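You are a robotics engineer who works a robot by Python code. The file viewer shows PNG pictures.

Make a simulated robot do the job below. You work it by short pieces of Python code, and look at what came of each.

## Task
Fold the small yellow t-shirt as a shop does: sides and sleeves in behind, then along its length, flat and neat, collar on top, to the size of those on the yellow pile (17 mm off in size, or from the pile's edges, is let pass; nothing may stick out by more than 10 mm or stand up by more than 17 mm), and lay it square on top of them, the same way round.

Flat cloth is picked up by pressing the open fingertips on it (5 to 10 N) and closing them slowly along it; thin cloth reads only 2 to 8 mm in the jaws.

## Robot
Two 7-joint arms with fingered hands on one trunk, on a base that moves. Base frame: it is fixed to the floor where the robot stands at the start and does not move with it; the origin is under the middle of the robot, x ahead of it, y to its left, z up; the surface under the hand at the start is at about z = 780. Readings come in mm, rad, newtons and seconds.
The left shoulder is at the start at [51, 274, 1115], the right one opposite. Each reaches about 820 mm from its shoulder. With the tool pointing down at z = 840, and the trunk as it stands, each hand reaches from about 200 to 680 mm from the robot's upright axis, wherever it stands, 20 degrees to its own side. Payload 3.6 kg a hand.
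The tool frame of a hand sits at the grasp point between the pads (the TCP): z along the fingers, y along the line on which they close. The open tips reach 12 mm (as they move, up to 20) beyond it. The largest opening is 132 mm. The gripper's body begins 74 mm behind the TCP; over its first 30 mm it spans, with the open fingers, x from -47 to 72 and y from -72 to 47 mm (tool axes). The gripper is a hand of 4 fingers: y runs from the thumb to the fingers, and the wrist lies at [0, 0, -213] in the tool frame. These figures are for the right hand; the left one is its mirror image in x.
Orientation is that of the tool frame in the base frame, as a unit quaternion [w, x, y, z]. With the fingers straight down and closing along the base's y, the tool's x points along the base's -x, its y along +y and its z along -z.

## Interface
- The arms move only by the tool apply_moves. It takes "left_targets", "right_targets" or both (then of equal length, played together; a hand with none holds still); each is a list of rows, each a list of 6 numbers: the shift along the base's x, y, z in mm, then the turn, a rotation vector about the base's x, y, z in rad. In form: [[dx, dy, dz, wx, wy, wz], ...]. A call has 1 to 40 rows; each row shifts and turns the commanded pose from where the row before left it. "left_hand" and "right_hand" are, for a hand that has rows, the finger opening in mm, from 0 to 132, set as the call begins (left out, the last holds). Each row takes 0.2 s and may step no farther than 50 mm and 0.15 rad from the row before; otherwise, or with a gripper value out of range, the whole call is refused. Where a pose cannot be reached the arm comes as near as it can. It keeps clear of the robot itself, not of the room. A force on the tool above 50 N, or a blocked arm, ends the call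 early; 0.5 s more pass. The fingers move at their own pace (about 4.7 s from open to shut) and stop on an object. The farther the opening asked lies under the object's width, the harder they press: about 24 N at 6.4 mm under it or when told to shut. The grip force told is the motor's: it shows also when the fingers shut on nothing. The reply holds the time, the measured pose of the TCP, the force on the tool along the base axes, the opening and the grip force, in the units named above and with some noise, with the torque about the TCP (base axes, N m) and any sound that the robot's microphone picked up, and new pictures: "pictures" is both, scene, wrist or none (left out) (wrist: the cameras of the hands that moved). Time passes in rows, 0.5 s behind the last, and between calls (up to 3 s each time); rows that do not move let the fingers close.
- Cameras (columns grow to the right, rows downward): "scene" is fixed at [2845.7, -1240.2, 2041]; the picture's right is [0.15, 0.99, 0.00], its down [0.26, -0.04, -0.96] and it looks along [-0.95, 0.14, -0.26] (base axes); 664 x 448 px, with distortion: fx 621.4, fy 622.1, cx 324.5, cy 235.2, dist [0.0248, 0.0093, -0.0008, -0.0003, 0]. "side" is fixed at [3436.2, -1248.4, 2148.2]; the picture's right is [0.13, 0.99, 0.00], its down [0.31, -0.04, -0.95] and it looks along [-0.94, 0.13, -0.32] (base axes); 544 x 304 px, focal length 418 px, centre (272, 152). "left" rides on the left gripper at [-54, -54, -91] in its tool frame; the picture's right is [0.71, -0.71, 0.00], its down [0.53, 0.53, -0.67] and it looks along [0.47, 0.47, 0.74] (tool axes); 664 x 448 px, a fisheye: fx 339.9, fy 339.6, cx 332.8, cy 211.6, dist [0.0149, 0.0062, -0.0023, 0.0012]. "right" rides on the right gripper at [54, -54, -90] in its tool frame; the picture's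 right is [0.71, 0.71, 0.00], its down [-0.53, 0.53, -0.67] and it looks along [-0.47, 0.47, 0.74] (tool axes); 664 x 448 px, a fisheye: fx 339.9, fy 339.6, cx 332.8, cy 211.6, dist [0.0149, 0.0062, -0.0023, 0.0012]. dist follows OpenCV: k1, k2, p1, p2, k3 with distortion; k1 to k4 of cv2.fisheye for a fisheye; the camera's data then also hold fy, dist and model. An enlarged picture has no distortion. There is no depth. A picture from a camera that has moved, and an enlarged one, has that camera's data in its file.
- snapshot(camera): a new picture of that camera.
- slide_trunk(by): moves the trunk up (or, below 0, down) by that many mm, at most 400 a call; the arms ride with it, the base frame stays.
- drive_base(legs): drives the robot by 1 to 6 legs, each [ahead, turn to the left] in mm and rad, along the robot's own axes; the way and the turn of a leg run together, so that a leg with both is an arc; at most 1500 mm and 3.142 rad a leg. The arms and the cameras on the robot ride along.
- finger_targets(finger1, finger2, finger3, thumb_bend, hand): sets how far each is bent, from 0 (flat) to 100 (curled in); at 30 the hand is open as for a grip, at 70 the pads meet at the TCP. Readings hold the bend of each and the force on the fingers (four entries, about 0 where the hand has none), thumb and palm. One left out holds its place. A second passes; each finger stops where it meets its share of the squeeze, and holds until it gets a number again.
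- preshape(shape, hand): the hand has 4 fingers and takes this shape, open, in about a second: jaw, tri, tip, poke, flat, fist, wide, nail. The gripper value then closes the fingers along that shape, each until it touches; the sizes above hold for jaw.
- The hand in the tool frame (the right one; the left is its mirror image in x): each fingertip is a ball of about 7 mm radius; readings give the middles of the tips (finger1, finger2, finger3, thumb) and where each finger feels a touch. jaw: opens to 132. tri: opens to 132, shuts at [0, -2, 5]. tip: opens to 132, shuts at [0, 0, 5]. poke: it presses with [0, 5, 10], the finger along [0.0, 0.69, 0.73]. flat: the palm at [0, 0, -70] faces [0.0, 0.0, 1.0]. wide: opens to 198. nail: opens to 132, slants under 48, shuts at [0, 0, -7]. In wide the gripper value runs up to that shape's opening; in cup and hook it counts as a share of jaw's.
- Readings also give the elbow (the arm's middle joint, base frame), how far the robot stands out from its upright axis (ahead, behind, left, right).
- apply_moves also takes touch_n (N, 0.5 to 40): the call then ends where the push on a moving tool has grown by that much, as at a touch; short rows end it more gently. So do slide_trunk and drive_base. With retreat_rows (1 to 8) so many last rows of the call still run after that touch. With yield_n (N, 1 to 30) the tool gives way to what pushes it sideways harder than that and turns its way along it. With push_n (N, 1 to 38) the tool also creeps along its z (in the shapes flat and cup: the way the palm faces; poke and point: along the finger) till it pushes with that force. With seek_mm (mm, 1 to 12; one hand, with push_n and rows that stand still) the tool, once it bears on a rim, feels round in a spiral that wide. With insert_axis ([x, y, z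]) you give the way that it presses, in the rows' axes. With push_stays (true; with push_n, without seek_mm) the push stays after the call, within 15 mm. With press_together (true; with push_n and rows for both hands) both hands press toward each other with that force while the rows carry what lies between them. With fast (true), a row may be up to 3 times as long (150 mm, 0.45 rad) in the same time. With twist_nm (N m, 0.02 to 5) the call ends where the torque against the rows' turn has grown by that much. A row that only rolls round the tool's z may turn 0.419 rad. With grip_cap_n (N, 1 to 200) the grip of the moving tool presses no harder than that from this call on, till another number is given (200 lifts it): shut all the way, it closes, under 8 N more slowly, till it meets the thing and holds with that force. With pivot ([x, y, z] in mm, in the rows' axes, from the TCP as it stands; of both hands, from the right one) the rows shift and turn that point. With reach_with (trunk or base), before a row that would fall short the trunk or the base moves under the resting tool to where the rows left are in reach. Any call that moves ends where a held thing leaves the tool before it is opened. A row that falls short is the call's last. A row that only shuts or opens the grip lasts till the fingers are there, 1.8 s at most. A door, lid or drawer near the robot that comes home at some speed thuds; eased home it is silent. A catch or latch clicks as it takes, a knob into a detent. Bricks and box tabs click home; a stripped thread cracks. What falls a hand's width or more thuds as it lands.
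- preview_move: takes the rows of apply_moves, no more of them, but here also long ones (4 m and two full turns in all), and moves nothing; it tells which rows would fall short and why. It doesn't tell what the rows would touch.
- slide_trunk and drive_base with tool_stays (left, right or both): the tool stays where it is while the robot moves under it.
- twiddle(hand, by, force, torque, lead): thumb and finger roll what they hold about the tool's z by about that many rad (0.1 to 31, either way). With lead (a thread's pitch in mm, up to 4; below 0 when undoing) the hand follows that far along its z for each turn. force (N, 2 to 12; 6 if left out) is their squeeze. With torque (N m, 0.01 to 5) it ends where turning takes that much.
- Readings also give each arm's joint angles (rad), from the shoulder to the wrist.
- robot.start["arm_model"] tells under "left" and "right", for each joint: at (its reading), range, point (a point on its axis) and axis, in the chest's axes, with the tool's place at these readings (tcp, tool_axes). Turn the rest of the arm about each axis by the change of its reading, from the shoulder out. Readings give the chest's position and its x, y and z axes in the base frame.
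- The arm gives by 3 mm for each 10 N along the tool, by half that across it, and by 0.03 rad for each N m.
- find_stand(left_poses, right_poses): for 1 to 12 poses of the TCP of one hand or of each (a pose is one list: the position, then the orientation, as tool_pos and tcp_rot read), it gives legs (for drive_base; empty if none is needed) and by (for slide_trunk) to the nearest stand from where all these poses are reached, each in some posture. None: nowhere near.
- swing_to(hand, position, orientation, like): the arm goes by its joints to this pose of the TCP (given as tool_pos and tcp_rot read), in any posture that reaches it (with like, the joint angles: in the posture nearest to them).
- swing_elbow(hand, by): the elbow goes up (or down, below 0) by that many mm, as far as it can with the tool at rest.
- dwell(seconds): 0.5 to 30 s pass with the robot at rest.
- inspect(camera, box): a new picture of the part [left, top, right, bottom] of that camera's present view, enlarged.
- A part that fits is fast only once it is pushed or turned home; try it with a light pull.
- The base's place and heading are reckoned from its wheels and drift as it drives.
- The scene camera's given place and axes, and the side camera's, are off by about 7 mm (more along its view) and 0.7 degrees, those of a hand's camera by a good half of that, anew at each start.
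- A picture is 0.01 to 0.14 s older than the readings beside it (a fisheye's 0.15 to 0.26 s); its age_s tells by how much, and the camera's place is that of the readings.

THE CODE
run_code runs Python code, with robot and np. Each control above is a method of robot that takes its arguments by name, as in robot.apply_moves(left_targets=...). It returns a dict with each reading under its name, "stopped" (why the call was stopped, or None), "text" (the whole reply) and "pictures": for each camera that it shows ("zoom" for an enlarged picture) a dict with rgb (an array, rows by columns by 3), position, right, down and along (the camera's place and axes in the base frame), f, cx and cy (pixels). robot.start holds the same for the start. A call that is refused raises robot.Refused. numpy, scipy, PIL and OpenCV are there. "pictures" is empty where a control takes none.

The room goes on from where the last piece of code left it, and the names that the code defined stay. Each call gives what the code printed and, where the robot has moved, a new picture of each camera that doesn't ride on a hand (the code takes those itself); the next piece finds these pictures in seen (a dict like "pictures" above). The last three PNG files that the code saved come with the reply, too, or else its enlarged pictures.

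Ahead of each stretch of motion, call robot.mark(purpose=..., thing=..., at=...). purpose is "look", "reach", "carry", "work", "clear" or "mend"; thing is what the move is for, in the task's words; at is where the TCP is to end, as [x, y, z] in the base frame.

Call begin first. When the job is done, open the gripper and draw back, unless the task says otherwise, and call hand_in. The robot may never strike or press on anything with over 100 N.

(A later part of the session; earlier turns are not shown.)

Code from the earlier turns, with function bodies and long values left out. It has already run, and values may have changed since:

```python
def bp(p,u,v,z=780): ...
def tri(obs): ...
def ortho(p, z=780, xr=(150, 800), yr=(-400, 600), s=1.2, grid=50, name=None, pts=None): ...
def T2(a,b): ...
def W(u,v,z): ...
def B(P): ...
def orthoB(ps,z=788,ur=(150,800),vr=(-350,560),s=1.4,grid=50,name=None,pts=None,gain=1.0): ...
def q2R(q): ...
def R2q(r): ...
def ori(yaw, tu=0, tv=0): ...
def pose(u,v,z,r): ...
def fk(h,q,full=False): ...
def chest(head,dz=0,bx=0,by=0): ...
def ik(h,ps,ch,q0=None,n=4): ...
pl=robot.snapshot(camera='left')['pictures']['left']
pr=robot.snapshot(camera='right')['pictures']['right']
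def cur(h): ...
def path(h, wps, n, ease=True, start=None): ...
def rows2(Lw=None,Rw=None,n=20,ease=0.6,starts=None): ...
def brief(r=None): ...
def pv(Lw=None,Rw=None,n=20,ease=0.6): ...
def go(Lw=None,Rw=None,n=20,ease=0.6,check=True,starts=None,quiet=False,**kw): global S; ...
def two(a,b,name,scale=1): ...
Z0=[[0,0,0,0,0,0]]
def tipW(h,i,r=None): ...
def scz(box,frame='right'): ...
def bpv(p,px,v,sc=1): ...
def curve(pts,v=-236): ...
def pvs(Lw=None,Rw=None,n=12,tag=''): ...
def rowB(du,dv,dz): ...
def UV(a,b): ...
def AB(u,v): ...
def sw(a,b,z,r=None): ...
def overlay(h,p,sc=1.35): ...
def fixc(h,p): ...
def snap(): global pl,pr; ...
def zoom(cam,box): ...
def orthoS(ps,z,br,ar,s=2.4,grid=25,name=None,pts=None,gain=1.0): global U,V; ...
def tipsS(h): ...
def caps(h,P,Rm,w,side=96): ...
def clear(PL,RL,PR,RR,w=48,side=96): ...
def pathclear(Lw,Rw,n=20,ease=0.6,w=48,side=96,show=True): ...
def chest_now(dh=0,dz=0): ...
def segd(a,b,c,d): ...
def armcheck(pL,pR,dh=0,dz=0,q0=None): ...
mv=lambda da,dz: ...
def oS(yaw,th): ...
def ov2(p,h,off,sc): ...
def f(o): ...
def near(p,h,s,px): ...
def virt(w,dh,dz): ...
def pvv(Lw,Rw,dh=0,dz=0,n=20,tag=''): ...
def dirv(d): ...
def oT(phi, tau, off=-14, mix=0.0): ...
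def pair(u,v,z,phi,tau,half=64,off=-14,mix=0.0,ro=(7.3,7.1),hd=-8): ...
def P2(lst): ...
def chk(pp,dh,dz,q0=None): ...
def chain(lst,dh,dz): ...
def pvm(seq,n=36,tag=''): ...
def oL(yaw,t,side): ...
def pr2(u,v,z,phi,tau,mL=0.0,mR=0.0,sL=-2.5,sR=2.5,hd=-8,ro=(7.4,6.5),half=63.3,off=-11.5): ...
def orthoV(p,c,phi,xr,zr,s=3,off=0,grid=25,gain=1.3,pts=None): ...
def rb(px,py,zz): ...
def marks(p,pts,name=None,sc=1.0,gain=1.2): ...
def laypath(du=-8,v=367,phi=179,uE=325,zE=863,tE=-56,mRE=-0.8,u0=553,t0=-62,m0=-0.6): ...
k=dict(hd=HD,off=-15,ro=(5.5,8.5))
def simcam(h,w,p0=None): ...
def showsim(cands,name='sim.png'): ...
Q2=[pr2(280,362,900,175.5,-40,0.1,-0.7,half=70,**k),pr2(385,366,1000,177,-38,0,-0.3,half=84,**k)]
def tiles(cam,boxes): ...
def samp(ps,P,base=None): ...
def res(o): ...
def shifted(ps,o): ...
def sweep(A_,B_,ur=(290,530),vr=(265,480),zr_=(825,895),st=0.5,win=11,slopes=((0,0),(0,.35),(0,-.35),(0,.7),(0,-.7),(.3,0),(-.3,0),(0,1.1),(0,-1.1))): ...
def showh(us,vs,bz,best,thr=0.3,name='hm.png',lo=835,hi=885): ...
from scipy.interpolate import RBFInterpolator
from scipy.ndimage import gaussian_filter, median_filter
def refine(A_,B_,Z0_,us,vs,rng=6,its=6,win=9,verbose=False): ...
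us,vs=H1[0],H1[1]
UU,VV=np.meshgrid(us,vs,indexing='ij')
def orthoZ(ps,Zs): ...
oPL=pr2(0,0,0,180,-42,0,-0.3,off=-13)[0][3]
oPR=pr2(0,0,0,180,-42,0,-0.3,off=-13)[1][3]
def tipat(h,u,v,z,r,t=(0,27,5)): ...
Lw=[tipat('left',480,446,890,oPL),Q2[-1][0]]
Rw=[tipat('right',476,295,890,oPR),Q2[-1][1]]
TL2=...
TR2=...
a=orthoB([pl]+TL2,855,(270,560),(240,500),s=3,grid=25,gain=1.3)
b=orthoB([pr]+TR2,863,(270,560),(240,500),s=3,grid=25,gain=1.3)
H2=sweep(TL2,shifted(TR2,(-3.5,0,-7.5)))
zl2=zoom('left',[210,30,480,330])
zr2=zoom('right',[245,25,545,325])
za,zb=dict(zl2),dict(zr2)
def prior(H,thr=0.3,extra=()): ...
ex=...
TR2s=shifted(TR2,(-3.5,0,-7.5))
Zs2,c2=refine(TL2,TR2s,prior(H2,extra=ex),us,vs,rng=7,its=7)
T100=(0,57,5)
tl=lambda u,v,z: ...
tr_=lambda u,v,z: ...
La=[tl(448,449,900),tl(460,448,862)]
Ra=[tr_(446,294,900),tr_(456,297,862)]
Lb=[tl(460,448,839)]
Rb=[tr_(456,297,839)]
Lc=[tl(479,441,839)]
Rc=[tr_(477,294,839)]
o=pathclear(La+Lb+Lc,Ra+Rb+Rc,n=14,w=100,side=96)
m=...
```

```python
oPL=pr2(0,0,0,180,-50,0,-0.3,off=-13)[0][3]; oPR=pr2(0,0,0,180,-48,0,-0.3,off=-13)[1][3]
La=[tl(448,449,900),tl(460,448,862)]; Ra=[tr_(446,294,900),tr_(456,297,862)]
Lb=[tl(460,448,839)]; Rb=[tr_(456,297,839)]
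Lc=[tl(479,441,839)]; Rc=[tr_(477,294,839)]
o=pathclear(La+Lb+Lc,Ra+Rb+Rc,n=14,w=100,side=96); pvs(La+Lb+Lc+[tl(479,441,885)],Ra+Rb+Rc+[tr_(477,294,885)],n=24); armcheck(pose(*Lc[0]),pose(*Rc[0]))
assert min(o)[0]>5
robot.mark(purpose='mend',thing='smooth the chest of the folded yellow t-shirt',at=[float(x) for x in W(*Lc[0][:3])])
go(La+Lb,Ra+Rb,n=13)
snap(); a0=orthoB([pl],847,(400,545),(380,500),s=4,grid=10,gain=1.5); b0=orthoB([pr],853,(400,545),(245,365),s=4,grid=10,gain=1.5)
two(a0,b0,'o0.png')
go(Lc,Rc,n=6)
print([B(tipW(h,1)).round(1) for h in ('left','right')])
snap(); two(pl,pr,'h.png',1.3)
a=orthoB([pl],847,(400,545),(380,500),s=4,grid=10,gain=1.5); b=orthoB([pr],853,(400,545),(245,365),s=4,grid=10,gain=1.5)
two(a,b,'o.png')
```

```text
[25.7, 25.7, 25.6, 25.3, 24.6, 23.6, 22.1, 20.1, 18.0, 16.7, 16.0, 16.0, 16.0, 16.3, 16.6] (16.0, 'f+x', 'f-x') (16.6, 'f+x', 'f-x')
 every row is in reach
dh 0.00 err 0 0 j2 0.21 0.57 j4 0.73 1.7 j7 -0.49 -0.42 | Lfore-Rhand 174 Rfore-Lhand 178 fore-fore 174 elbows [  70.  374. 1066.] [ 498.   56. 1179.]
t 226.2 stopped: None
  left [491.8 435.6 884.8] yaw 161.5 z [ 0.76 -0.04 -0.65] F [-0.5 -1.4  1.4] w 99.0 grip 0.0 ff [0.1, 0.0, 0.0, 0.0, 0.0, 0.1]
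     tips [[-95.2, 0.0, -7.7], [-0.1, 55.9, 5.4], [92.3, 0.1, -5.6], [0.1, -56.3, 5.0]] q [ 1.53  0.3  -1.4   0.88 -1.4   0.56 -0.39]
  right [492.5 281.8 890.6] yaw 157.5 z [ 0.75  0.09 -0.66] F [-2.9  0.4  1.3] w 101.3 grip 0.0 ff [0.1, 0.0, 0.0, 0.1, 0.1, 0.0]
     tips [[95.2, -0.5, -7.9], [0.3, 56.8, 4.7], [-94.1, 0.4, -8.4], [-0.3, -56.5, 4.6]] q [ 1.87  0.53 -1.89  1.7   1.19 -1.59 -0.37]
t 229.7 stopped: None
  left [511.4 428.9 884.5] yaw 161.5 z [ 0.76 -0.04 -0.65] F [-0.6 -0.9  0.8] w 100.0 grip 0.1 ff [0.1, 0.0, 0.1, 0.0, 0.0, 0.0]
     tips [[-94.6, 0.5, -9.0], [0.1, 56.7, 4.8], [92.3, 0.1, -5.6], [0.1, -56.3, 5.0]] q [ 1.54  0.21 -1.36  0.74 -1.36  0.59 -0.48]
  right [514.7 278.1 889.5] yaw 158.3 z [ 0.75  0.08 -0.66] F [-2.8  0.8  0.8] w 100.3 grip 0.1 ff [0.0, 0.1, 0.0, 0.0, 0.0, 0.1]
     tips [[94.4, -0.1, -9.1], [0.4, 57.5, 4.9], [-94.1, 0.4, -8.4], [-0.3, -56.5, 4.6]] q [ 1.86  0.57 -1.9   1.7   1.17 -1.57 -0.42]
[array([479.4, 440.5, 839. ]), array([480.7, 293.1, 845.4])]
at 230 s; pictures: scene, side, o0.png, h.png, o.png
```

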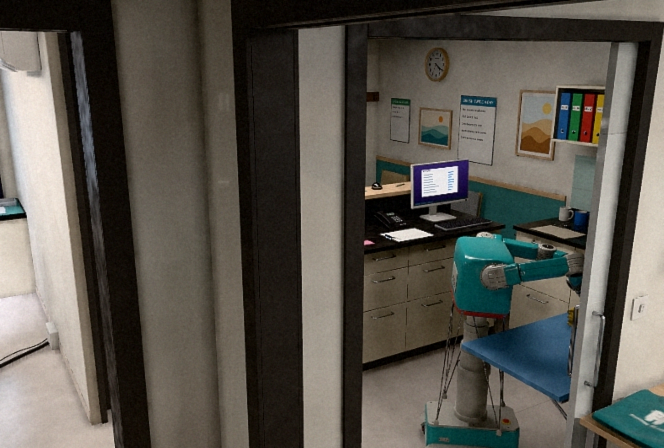

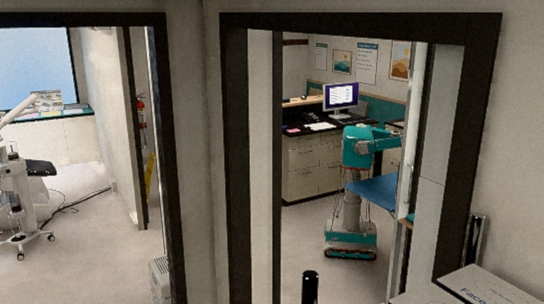

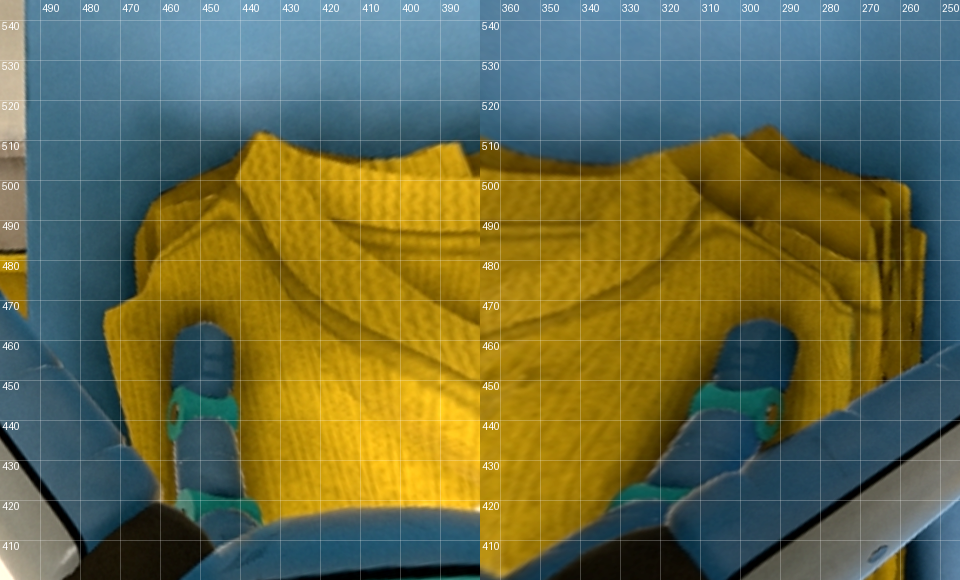

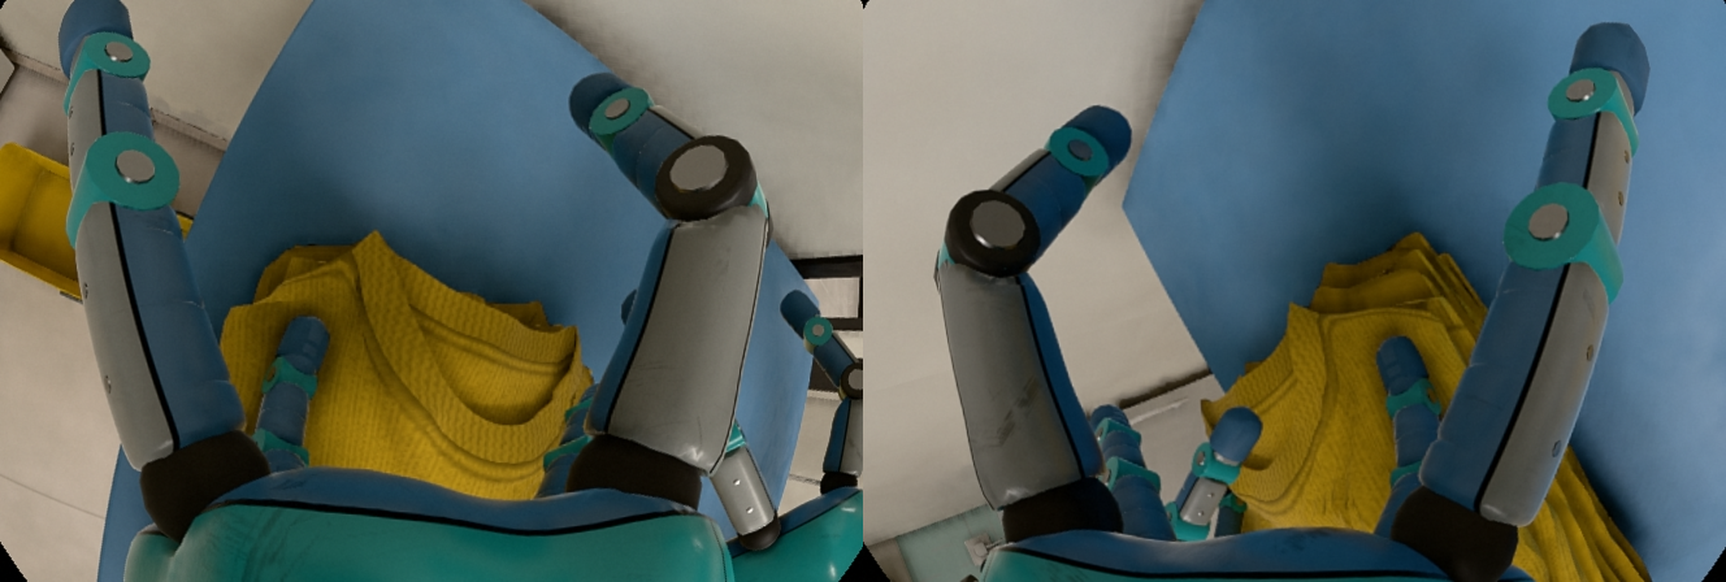

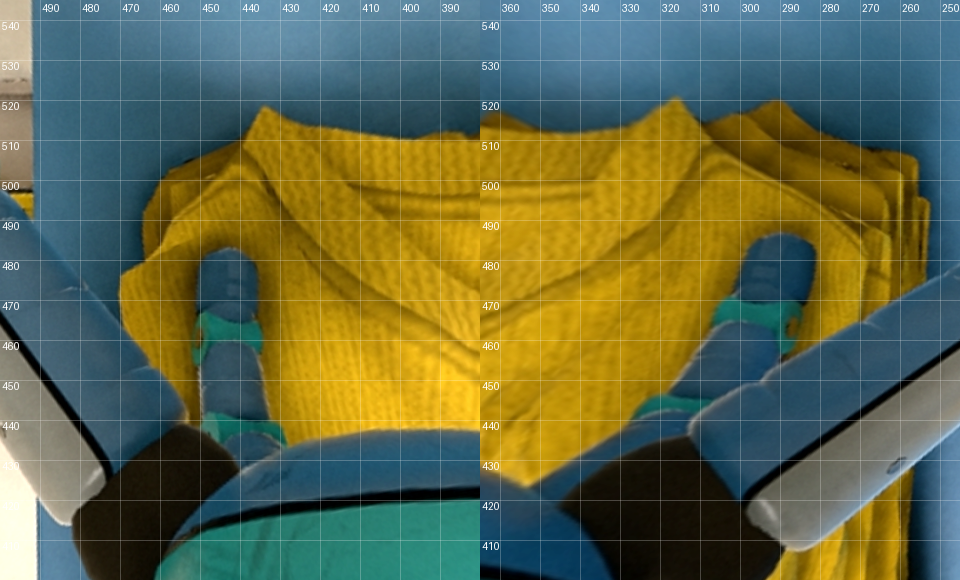

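```python
go([tl(479,441,836),tl(487,437,836)],[tr_(477,294,836),tr_(483,295,836)],n=5)
robot.mark(purpose='clear',thing='folded yellow t-shirt on the yellow pile',at=[float(x) for x in W(*Q2[-1][0][:3])])
Lw=[tl(487,437,862),tl(484,438,890),Q2[-1][0]]; Rw=[tr_(483,295,862),tr_(480,295,890),Q2[-1][1]]
o=pathclear(Lw,Rw,n=10,w=100,side=96); assert min(o)[0]>5
go(Lw,Rw,n=12)
def measure(prevZ=None):
    global TLm,TRm,Hm
    snap()
    TLm=tiles('left',[[210,20,370,128],[300,20,460,128],[210,110,370,218],[330,110,490,218],[210,210,370,318],[310,210,470,318]])
    TRm=tiles('right',[[245,25,405,133],[360,25,520,133],[245,120,405,228],[370,120,530,228],[290,210,450,318],[380,200,540,308]])
    a=orthoB([pl]+TLm,855,(270,560),(240,500),s=3,grid=25,gain=1.3); b=orthoB([pr]+TRm,863,(270,560),(240,500),s=3,grid=25,gain=1.3)
    two(a,b,'o.png')
    Hm=sweep(TLm,shifted(TRm,(-3.5,0,-7.5))); showh(*Hm)
    za=zoom('left',[210,30,480,330]); zb=zoom('right',[245,25,545,325])
    for q in (za,zb):
        g=np.asarray(q['rgb']).astype(float); q['rgb']=np.clip((g-25)*1.65,0,255)
    two(za,zb,'z.png',1.4)
measure()
```

```text
t 231.2 stopped: None
  left [518.6 425.7 881.7] yaw 162.1 z [ 0.76 -0.04 -0.65] F [-0.6 -0.7  1. ] w 99.8 grip 0.2 ff [0.1, 0.0, 0.1, 0.0, 0.0, 0.0]
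     tips [[-94.6, 0.5, -9.0], [0.1, 56.7, 4.8], [92.3, 0.1, -5.6], [0.1, -56.3, 5.0]] q [ 1.54  0.17 -1.35  0.68 -1.35  0.59 -0.5 ]
  right [519.3 279.8 887.7] yaw 158.1 z [ 0.75  0.09 -0.66] F [-2.6  0.6  0.8] w 100.2 grip 0.0 ff [0.1, 0.0, 0.0, 0.0, 0.0, 0.0]
     tips [[94.4, -0.1, -9.1], [0.4, 57.5, 4.9], [-94.1, 0.4, -8.4], [-0.3, -56.5, 4.6]] q [ 1.85  0.58 -1.91  1.7   1.15 -1.55 -0.42]
[14.1, 14.0, 14.1, 14.2, 16.1, 18.6, 20.8, 22.7, 24.5, 25.8, 26.5] (14.0, 'f+x', 'f-x') (26.5, 'f+x', 'f-x')
t 234.4 stopped: None
  left [ 389.9  450.  1000.6] yaw 159.4 z [ 0.61 -0.07 -0.79] F [-0.2 -0.9  0.7] w 99.8 grip 0.1 ff [0.0, 0.0, 0.0, 0.0, 0.0, 0.1]
     tips [[-95.6, 0.0, -8.6], [0.1, 56.7, 4.8], [92.3, 0.1, -5.6], [0.1, -56.3, 5.0]] q [ 1.71  0.66 -1.36  1.26 -1.31  0.93 -0.32]
  right [ 385.1  285.1 1008.3] yaw 156.6 z [ 0.63  0.06 -0.78] F [-2.2 -0.   0.6] w 100.2 grip 0.0 ff [0.0, 0.1, 0.1, 0.0, 0.0, 0.0]
     tips [[94.4, -0.1, -9.1], [0.4, 57.5, 4.9], [-94.1, 0.4, -8.4], [-0.3, -56.5, 4.6]] q [ 2.09  0.49 -1.64  1.67  1.57 -1.73 -0.38]
at 234 s; pictures: scene, side, o.png, hm.png, z.png
```

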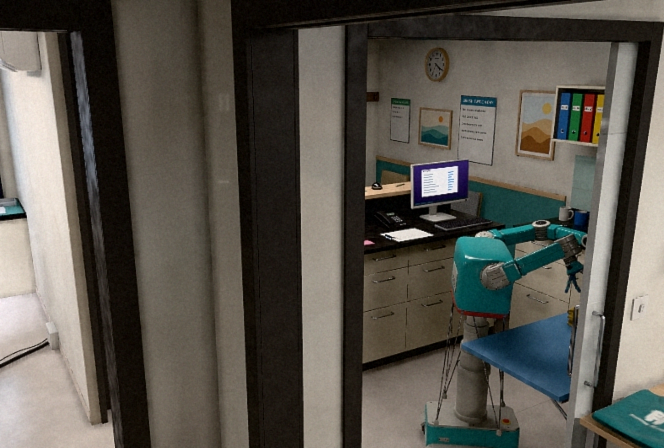

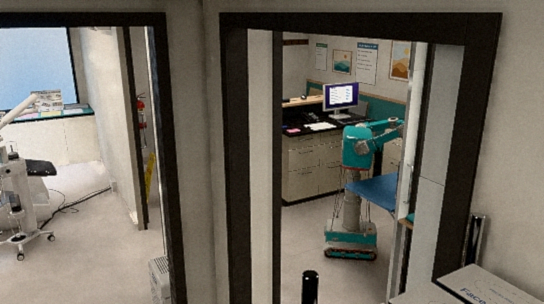

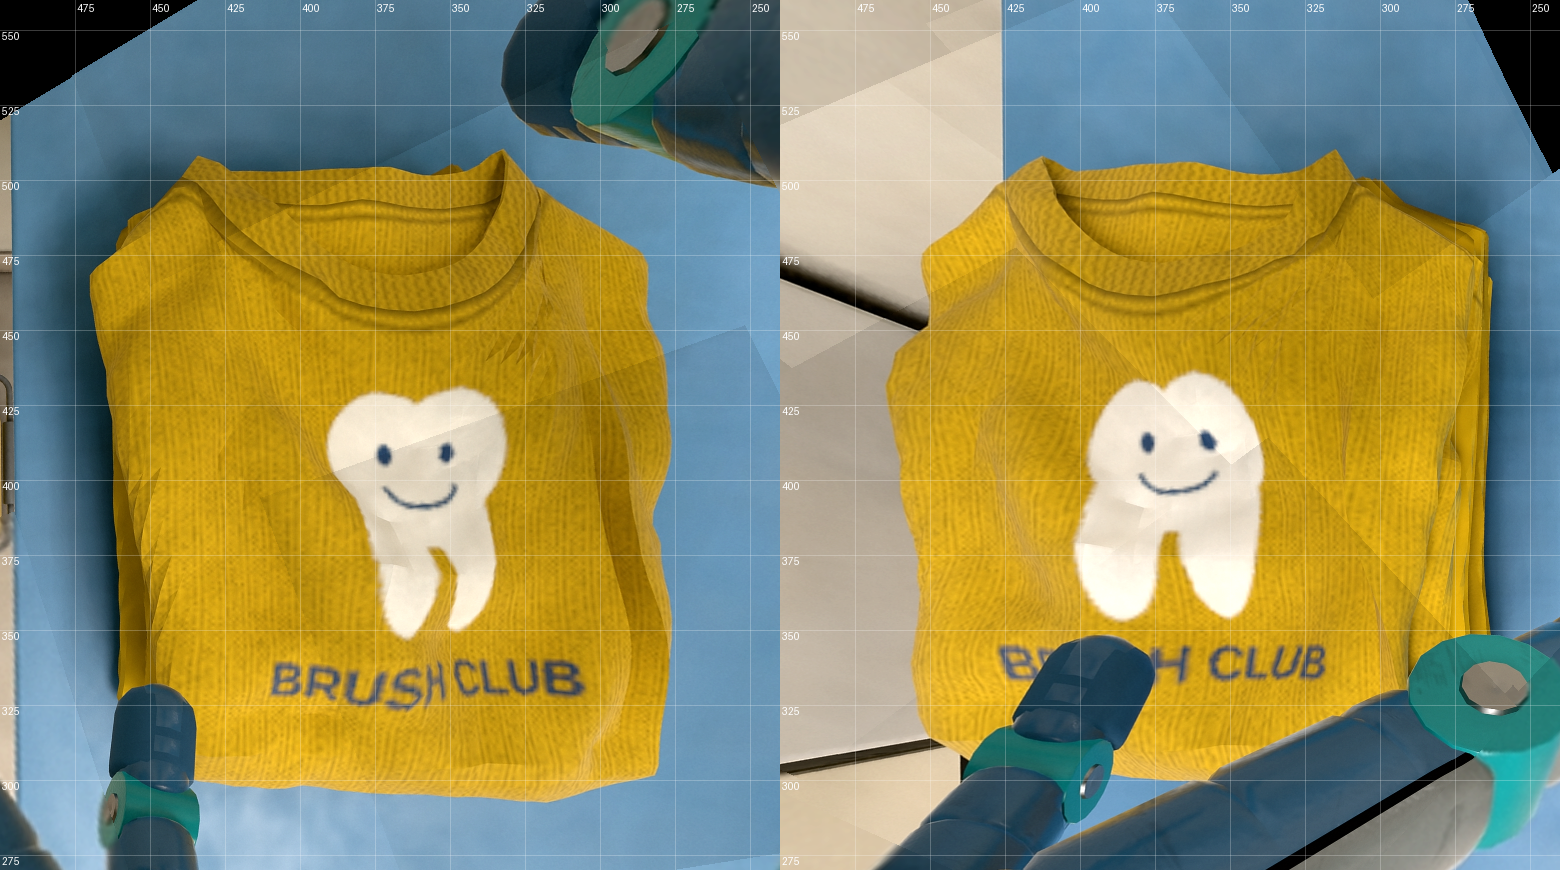

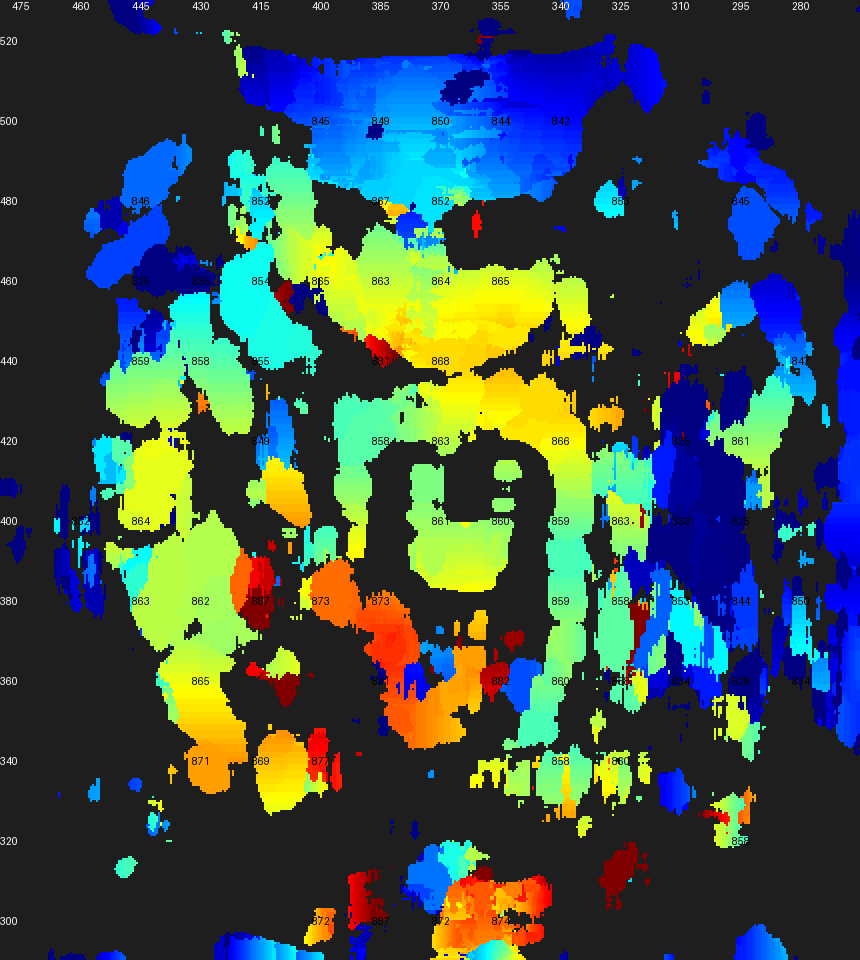

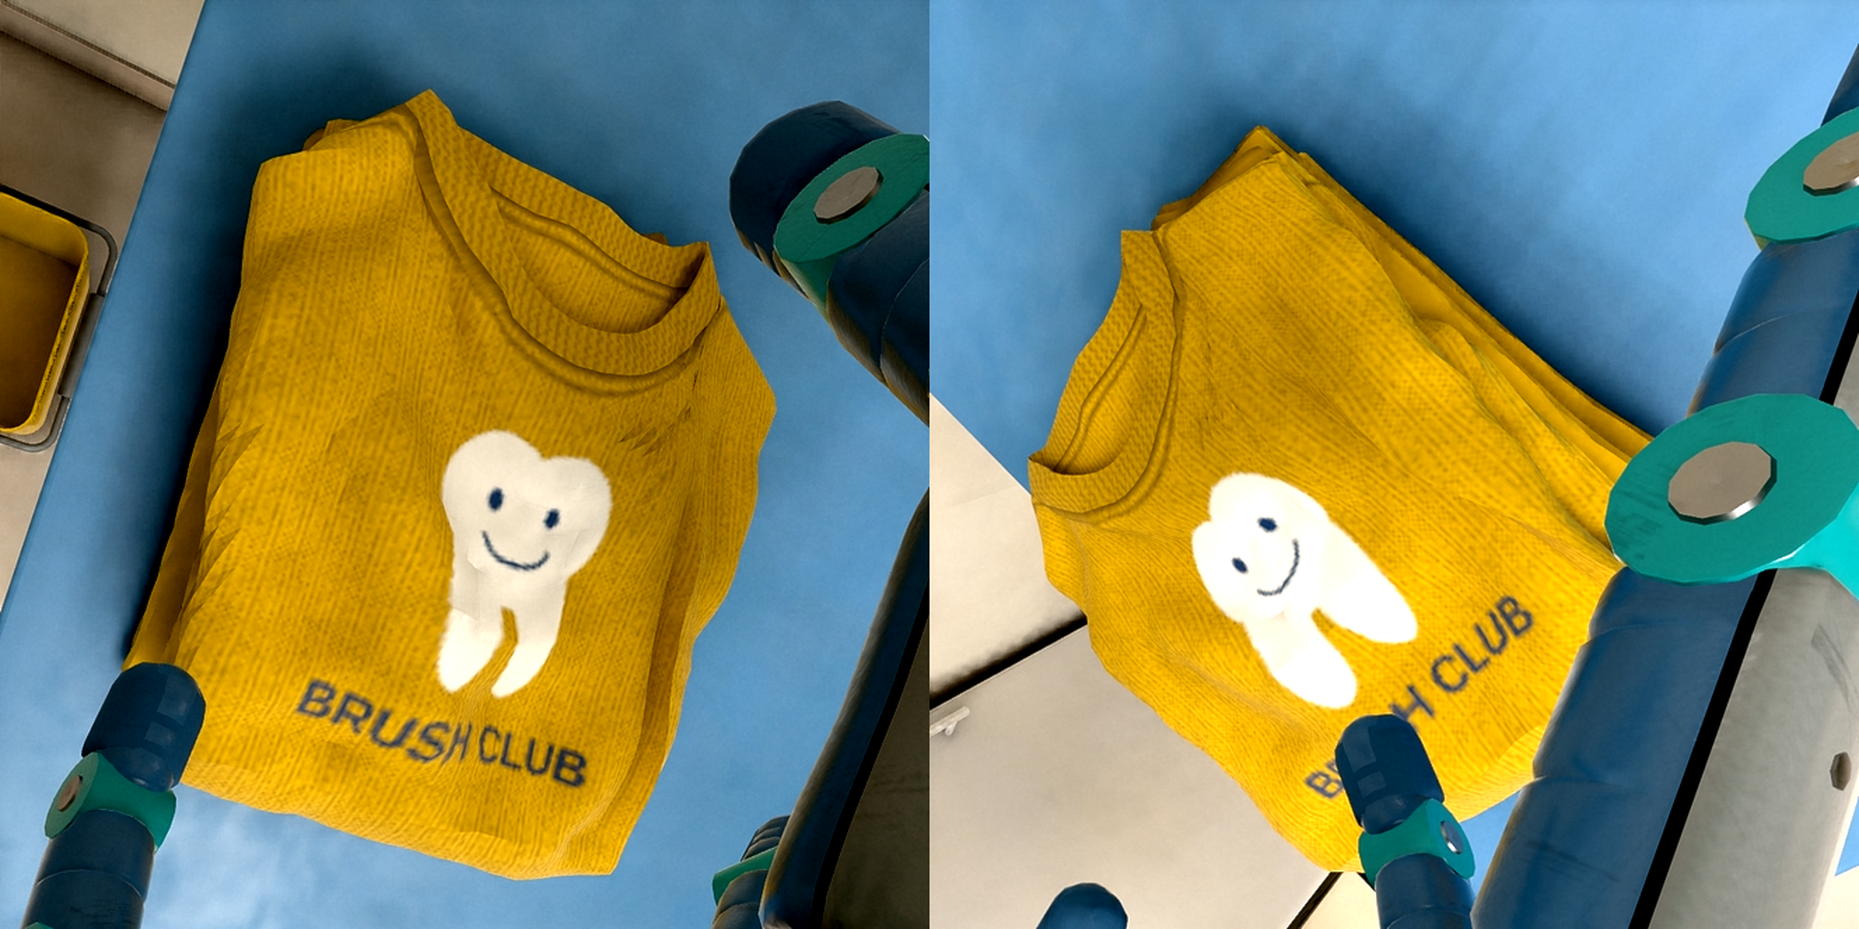

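```python
oPL=pr2(0,0,0,180,-46,0,-0.3,off=-14)[0][3]; oPR=pr2(0,0,0,180,-42,0,-0.6,off=-14)[1][3]
T30=(0,23,5)
tl=lambda u,v,z: tipat('left',u,v,z,oPL,T30)
tr_=lambda u,v,z: tipat('right',u,v,z,oPR,T30)
LA=[tl(340,432,915),tl(336,430,880),tl(336,430,845)]; RA=[tr_(334,300,915),tr_(330,304,880),tr_(330,304,845)]
o=pathclear(LA,RA,n=14,w=32,side=96); print(clear(W(*LA[0][:3]),oPL,W(*RA[0][:3]),oPR,60,96)); pvs(LA,RA,n=14); armcheck(pose(*LA[-1]),pose(*RA[-1]))
for w,m in ((LA[-1],1),(RA[-1],-1)): print(np.round(w[:3]),[np.round(B(W(*w[:3])+w[3].apply(t))).astype(int).tolist() for t in ([0,23,5],[0,42,-32],[96*m,0,-9],[-96*m,0,-9])])
Rv=pr2(385,356,1000,177,-38,0,-0.3,half=84,**k)[1]
for w in (tl(375,388,895),tl(375,388,848),tl(330,366,890),tl(330,366,845)):
    print(clear(W(*w[:3]),oPL,W(*Rv[:3]),Rv[3],32,96),clear(W(*w[:3]),oPL,W(*Q2[-1][1][:3]),Q2[-1][1][3],32,96)); armcheck(pose(*w),pose(*Rv))
```

```text
[25.9, 25.1, 23.6, 22.1, 20.6, 19.0, 17.5, 16.4, 15.6, 14.8, 14.6, 14.6, 14.6, 14.6, 14.6] (14.6, 'f+x', 'f-x') (14.6, 'f+x', 'f-x')
(16.1, 'f+x', 'f-x')
 every row is in reach
dh 0.00 err 0 0 j2 0.76 0.23 j4 1.63 1.64 j7 0.07 -0.16 | Lfore-Rhand 164 Rfore-Lhand 166 fore-fore 166 elbows [ -86.  463. 1068.] [ 405.  117. 1171.]
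[348. 425. 865.] [[336, 430, 845], [297, 436, 858], [324, 332, 858], [359, 519, 884]]
[347. 297. 870.] [[334, 304, 852], [295, 304, 868], [353, 386, 905], [329, 204, 849]]
(38.7, 'tha', 'f-x') (35.9, 'palm', 'f-x')
dh 0.00 err 0 0 j2 0.67 0.5 j4 1.62 1.71 j7 0.22 -0.36 | Lfore-Rhand 147 Rfore-Lhand 169 fore-fore 169 elbows [ -46.  452. 1095.] [ 444.   64. 1255.]
(61.4, 'cam', 'f-x') (52.9, 'palm', 'f2a')
dh 0.00 err 0 0 j2 0.62 0.5 j4 1.59 1.71 j7 0.21 -0.36 | Lfore-Rhand 164 Rfore-Lhand 202 fore-fore 202 elbows [ -45.  449. 1058.] [ 444.   64. 1255.]
(46.3, 'palm', 'f2a') (38.5, 'palm', 'f2a')
dh 0.00 err 0 0 j2 0.77 0.5 j4 1.86 1.71 j7 0.36 -0.36 | Lfore-Rhand 157 Rfore-Lhand 167 fore-fore 167 elbows [ -82.  463. 1084.] [ 444.   64. 1255.]
(62.8, 'palm', 'f2a') (56.1, 'palm', 'f2a')
dh 0.00 err 0 0 j2 0.72 0.5 j4 1.82 1.71 j7 0.34 -0.36 | Lfore-Rhand 178 Rfore-Lhand 201 fore-fore 201 elbows [ -83.  458. 1043.] [ 444.   64. 1255.]
at 234 s; pictures: scene, side
```

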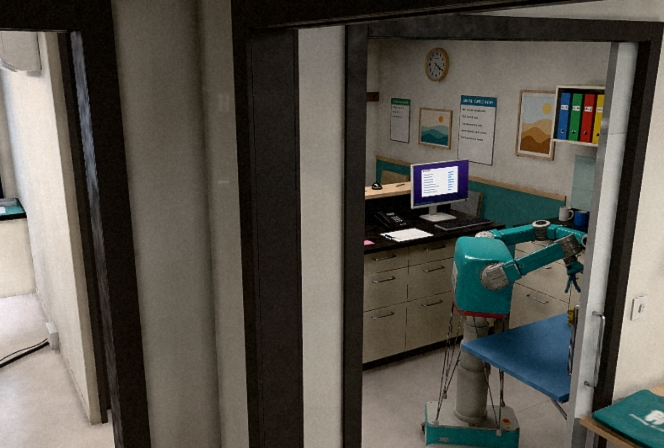

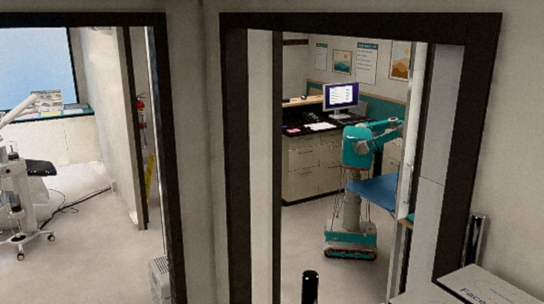

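```python
robot.mark(purpose='work',thing='press the front fold of the folded yellow t-shirt flat',at=[float(x) for x in W(*LA[-1][:3])])
go(LA,RA,n=14,left_hand=32,right_hand=32)
S=robot.apply_moves(left_targets=Z0*2,right_targets=Z0*2)
RV=Q2[-1][1]
mid=(352,292,965,RV[3])
Lw=[tl(336,430,868),tl(335,428,890),tl(332,405,896),tl(330,368,884)]; Rw=[tr_(330,304,868),tr_(332,302,900),mid,RV]
o=pathclear(Lw,Rw,n=10,w=60,side=96); assert min(o)[0]>5
go(Lw,Rw,n=10,quiet=True)
go([tl(330,366,845)],None,n=5,right_hand=None) if False else go([tl(330,366,845)],None,n=5)
S=robot.apply_moves(left_targets=Z0*2)
go([tl(330,366,872),tl(338,370,890),tl(366,384,893),tl(374,388,876),tl(374,388,849)],None,n=13)
S=robot.apply_moves(left_targets=Z0*1)
robot.mark(purpose='clear',thing='folded yellow t-shirt on the yellow pile',at=[float(x) for x in W(*Q2[-1][0][:3])])
go([tl(374,388,875),tl(372,400,900)],None,n=4,ease=0.3,quiet=True)
Lw=[Q2[-1][0]]; Rw=[RV]
o=pathclear(Lw,Rw,n=8,w=100,side=96); assert min(o)[0]>5
go(Lw,Rw,n=8,left_hand=110,right_hand=110)
measure()
```

```text
t 237.7 stopped: None
  left [348.2 424.  865.2] yaw 161.4 z [ 0.71 -0.04 -0.7 ] F [-0.1 -1.1  1.2] w 32.2 grip 0.0 ff [0.0, 0.0, 0.0, 0.1, 0.0, 0.1]
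     tips [[-91.8, -0.5, -6.4], [-0.2, 21.8, 5.1], [96.1, -0.5, -8.9], [0.1, -23.5, 4.9]] q [ 1.49  0.78 -1.54  1.63 -1.8   0.51  0.12]
  right [347.  297.2 870.7] yaw 158.1 z [ 0.67  0.13 -0.73] F [-2.7  0.8  1.1] w 30.6 grip 0.1 ff [0.1, 0.0, 0.0, 0.0, 0.0, 0.0]
     tips [[91.5, 0.4, -6.0], [0.4, 22.8, 5.2], [-93.3, 0.0, -6.7], [0.3, -22.9, 5.4]] q [ 1.92  0.23 -1.8   1.64  1.35 -1.61 -0.16]
[14.6, 14.0, 14.3, 16.5, 12.6, 3.0, 1.5, 15.7, 30.4, 33.3, 34.9] (1.5, 'tha', 'f-x') (34.9, 'palm', 'f2a')
Traceback (most recent call last):
  File "code111", line 7, in <module>
    o=pathclear(Lw,Rw,n=10,w=60,side=96); assert min(o)[0]>5
                                                 ^^^^^^^^^^^
AssertionError
at 238 s; pictures: scene, side
```

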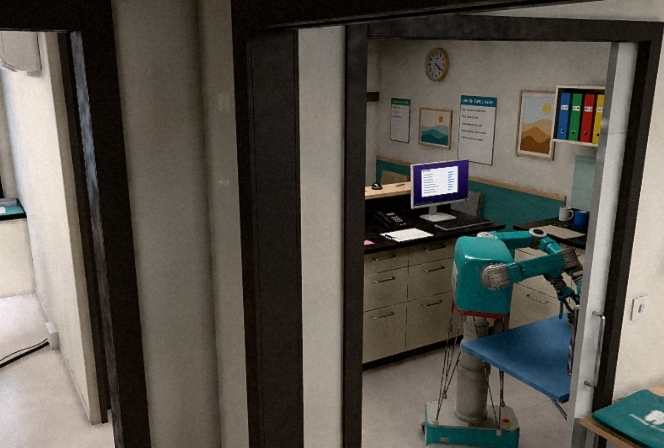

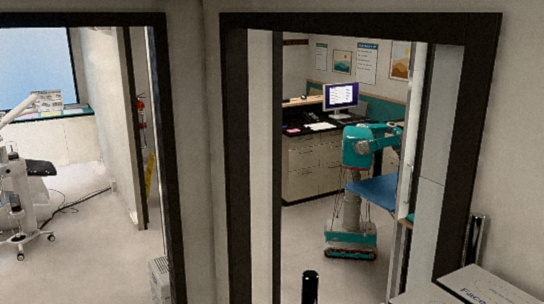

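```python
mid=(365,272,985,RV[3])
Lw=[tl(336,430,868),tl(335,430,890),tl(332,420,897),tl(330,368,884)]; Rw=[tr_(330,304,868),tr_(334,298,900),mid,RV]
o=pathclear(Lw,Rw,n=12,w=36,side=96); assert min(o)[0]>8
go(Lw,Rw,n=11,quiet=True)
go([tl(330,366,845)],None,n=5)
S=robot.apply_moves(left_targets=Z0*2)
go([tl(330,366,872),tl(338,370,890),tl(366,384,893),tl(374,388,876),tl(374,388,849)],None,n=13)
S=robot.apply_moves(left_targets=Z0*1)
robot.mark(purpose='clear',thing='folded yellow t-shirt on the yellow pile',at=[float(x) for x in W(*Q2[-1][0][:3])])
go([tl(374,388,875),tl(372,405,900)],None,n=4,ease=0.3,quiet=True)
Lw=[tl(372,440,930),Q2[-1][0]]; Rw=[RV,RV]
o=pathclear(Lw,None,n=8,w=80,side=96); assert min(o)[0]>5
a=rows2(Lw,None,8,0.6); S=robot.apply_moves(left_targets=a['left_targets'],right_targets=Z0*8,left_hand=110,right_hand=110); brief()
measure()
```

```text
[14.6, 14.1, 14.2, 16.3, 18.6, 23.6, 32.5, 42.6, 48.8, 50.9, 55.3, 48.2, 40.4] (14.1, 'f+x', 'f-x') (40.4, 'palm', 'f2a')
t 242.4 stopped: None
  left [342.  360.8 864.6] yaw 161.1 z [ 0.72 -0.04 -0.7 ] F [-0.5 -1.3  1. ] w 31.7 grip 0.1 ff [0.0, 0.0, 0.0, 0.0, 0.0, 0.0]
     tips [[-91.8, -0.5, -6.4], [0.4, 22.1, 4.5], [96.1, -0.5, -8.9], [0.1, -23.5, 4.9]] q [ 1.48  0.76 -1.52  1.83 -2.14  0.6   0.51]
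  right [ 385.   285.9 1008.4] yaw 156.5 z [ 0.63  0.06 -0.78] F [-2.2  0.6  0.7] w 30.6 grip 0.0 ff [0.0, 0.0, 0.0, 0.1, 0.1, 0.1]
     tips [[91.5, 0.4, -6.0], [0.4, 22.8, 5.2], [-92.3, 0.2, -5.3], [0.3, -22.9, 5.4]] q [ 2.1   0.49 -1.64  1.67  1.57 -1.73 -0.38]
t 246.3 stopped: None
  left [386.5 382.7 869.1] yaw 161.6 z [ 0.71 -0.03 -0.7 ] F [-0.3 -1.3  1.1] w 31.5 grip 0.0 ff [0.1, 0.0, 0.0, 0.0, 0.1, 0.0]
     tips [[-91.8, -0.5, -6.4], [0.1, 21.0, 4.4], [96.1, -0.5, -8.9], [0.1, -23.5, 4.9]] q [ 1.54  0.64 -1.55  1.6  -1.94  0.55  0.33]
  right [ 384.9  286.  1008.3] yaw 156.5 z [ 0.63  0.06 -0.78] F [-2.   0.2  0.4] w 30.6 grip 0.0 ff [0.0, 0.0, 0.1, 0.1, 0.0, 0.0]
     tips [[91.5, 0.4, -6.0], [0.4, 22.8, 5.2], [-92.3, 0.2, -5.3], [0.3, -22.9, 5.4]] q [ 2.09  0.49 -1.64  1.67  1.57 -1.72 -0.38]
[31.0, 31.8, 32.8, 35.4, 35.7, 37.2, 40.2, 32.0, 26.7] (26.7, 'f+x', 'f-x') (26.7, 'f+x', 'f-x')
t 250.0 stopped: None
  left [389.2 449.9 999.3] yaw 159.3 z [ 0.6  -0.07 -0.79] F [-0.4 -1.1  0.3] w 110.1 grip 0.0 ff [0.0, 0.0, 0.0, 0.0, 0.0, 0.0]
     tips [[-91.8, -0.5, -6.4], [-0.2, 62.9, 5.5], [96.1, -0.5, -8.9], [-0.3, -62.3, 6.7]] q [ 1.71  0.66 -1.36  1.27 -1.32  0.93 -0.32]
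  right [ 384.8  286.1 1008.3] yaw 156.5 z [ 0.63  0.06 -0.78] F [-2.   0.2  0.6] w 108.5 grip 0.0 ff [0.0, 0.0, 0.0, 0.0, 0.1, 0.1]
     tips [[91.5, 0.4, -6.0], [-0.5, 61.5, 6.1], [-92.3, 0.2, -5.3], [0.2, -61.5, 5.2]] q [ 2.09  0.49 -1.64  1.67  1.57 -1.72 -0.38]
at 250 s; pictures: scene, side, o.png, hm.png, z.png
```

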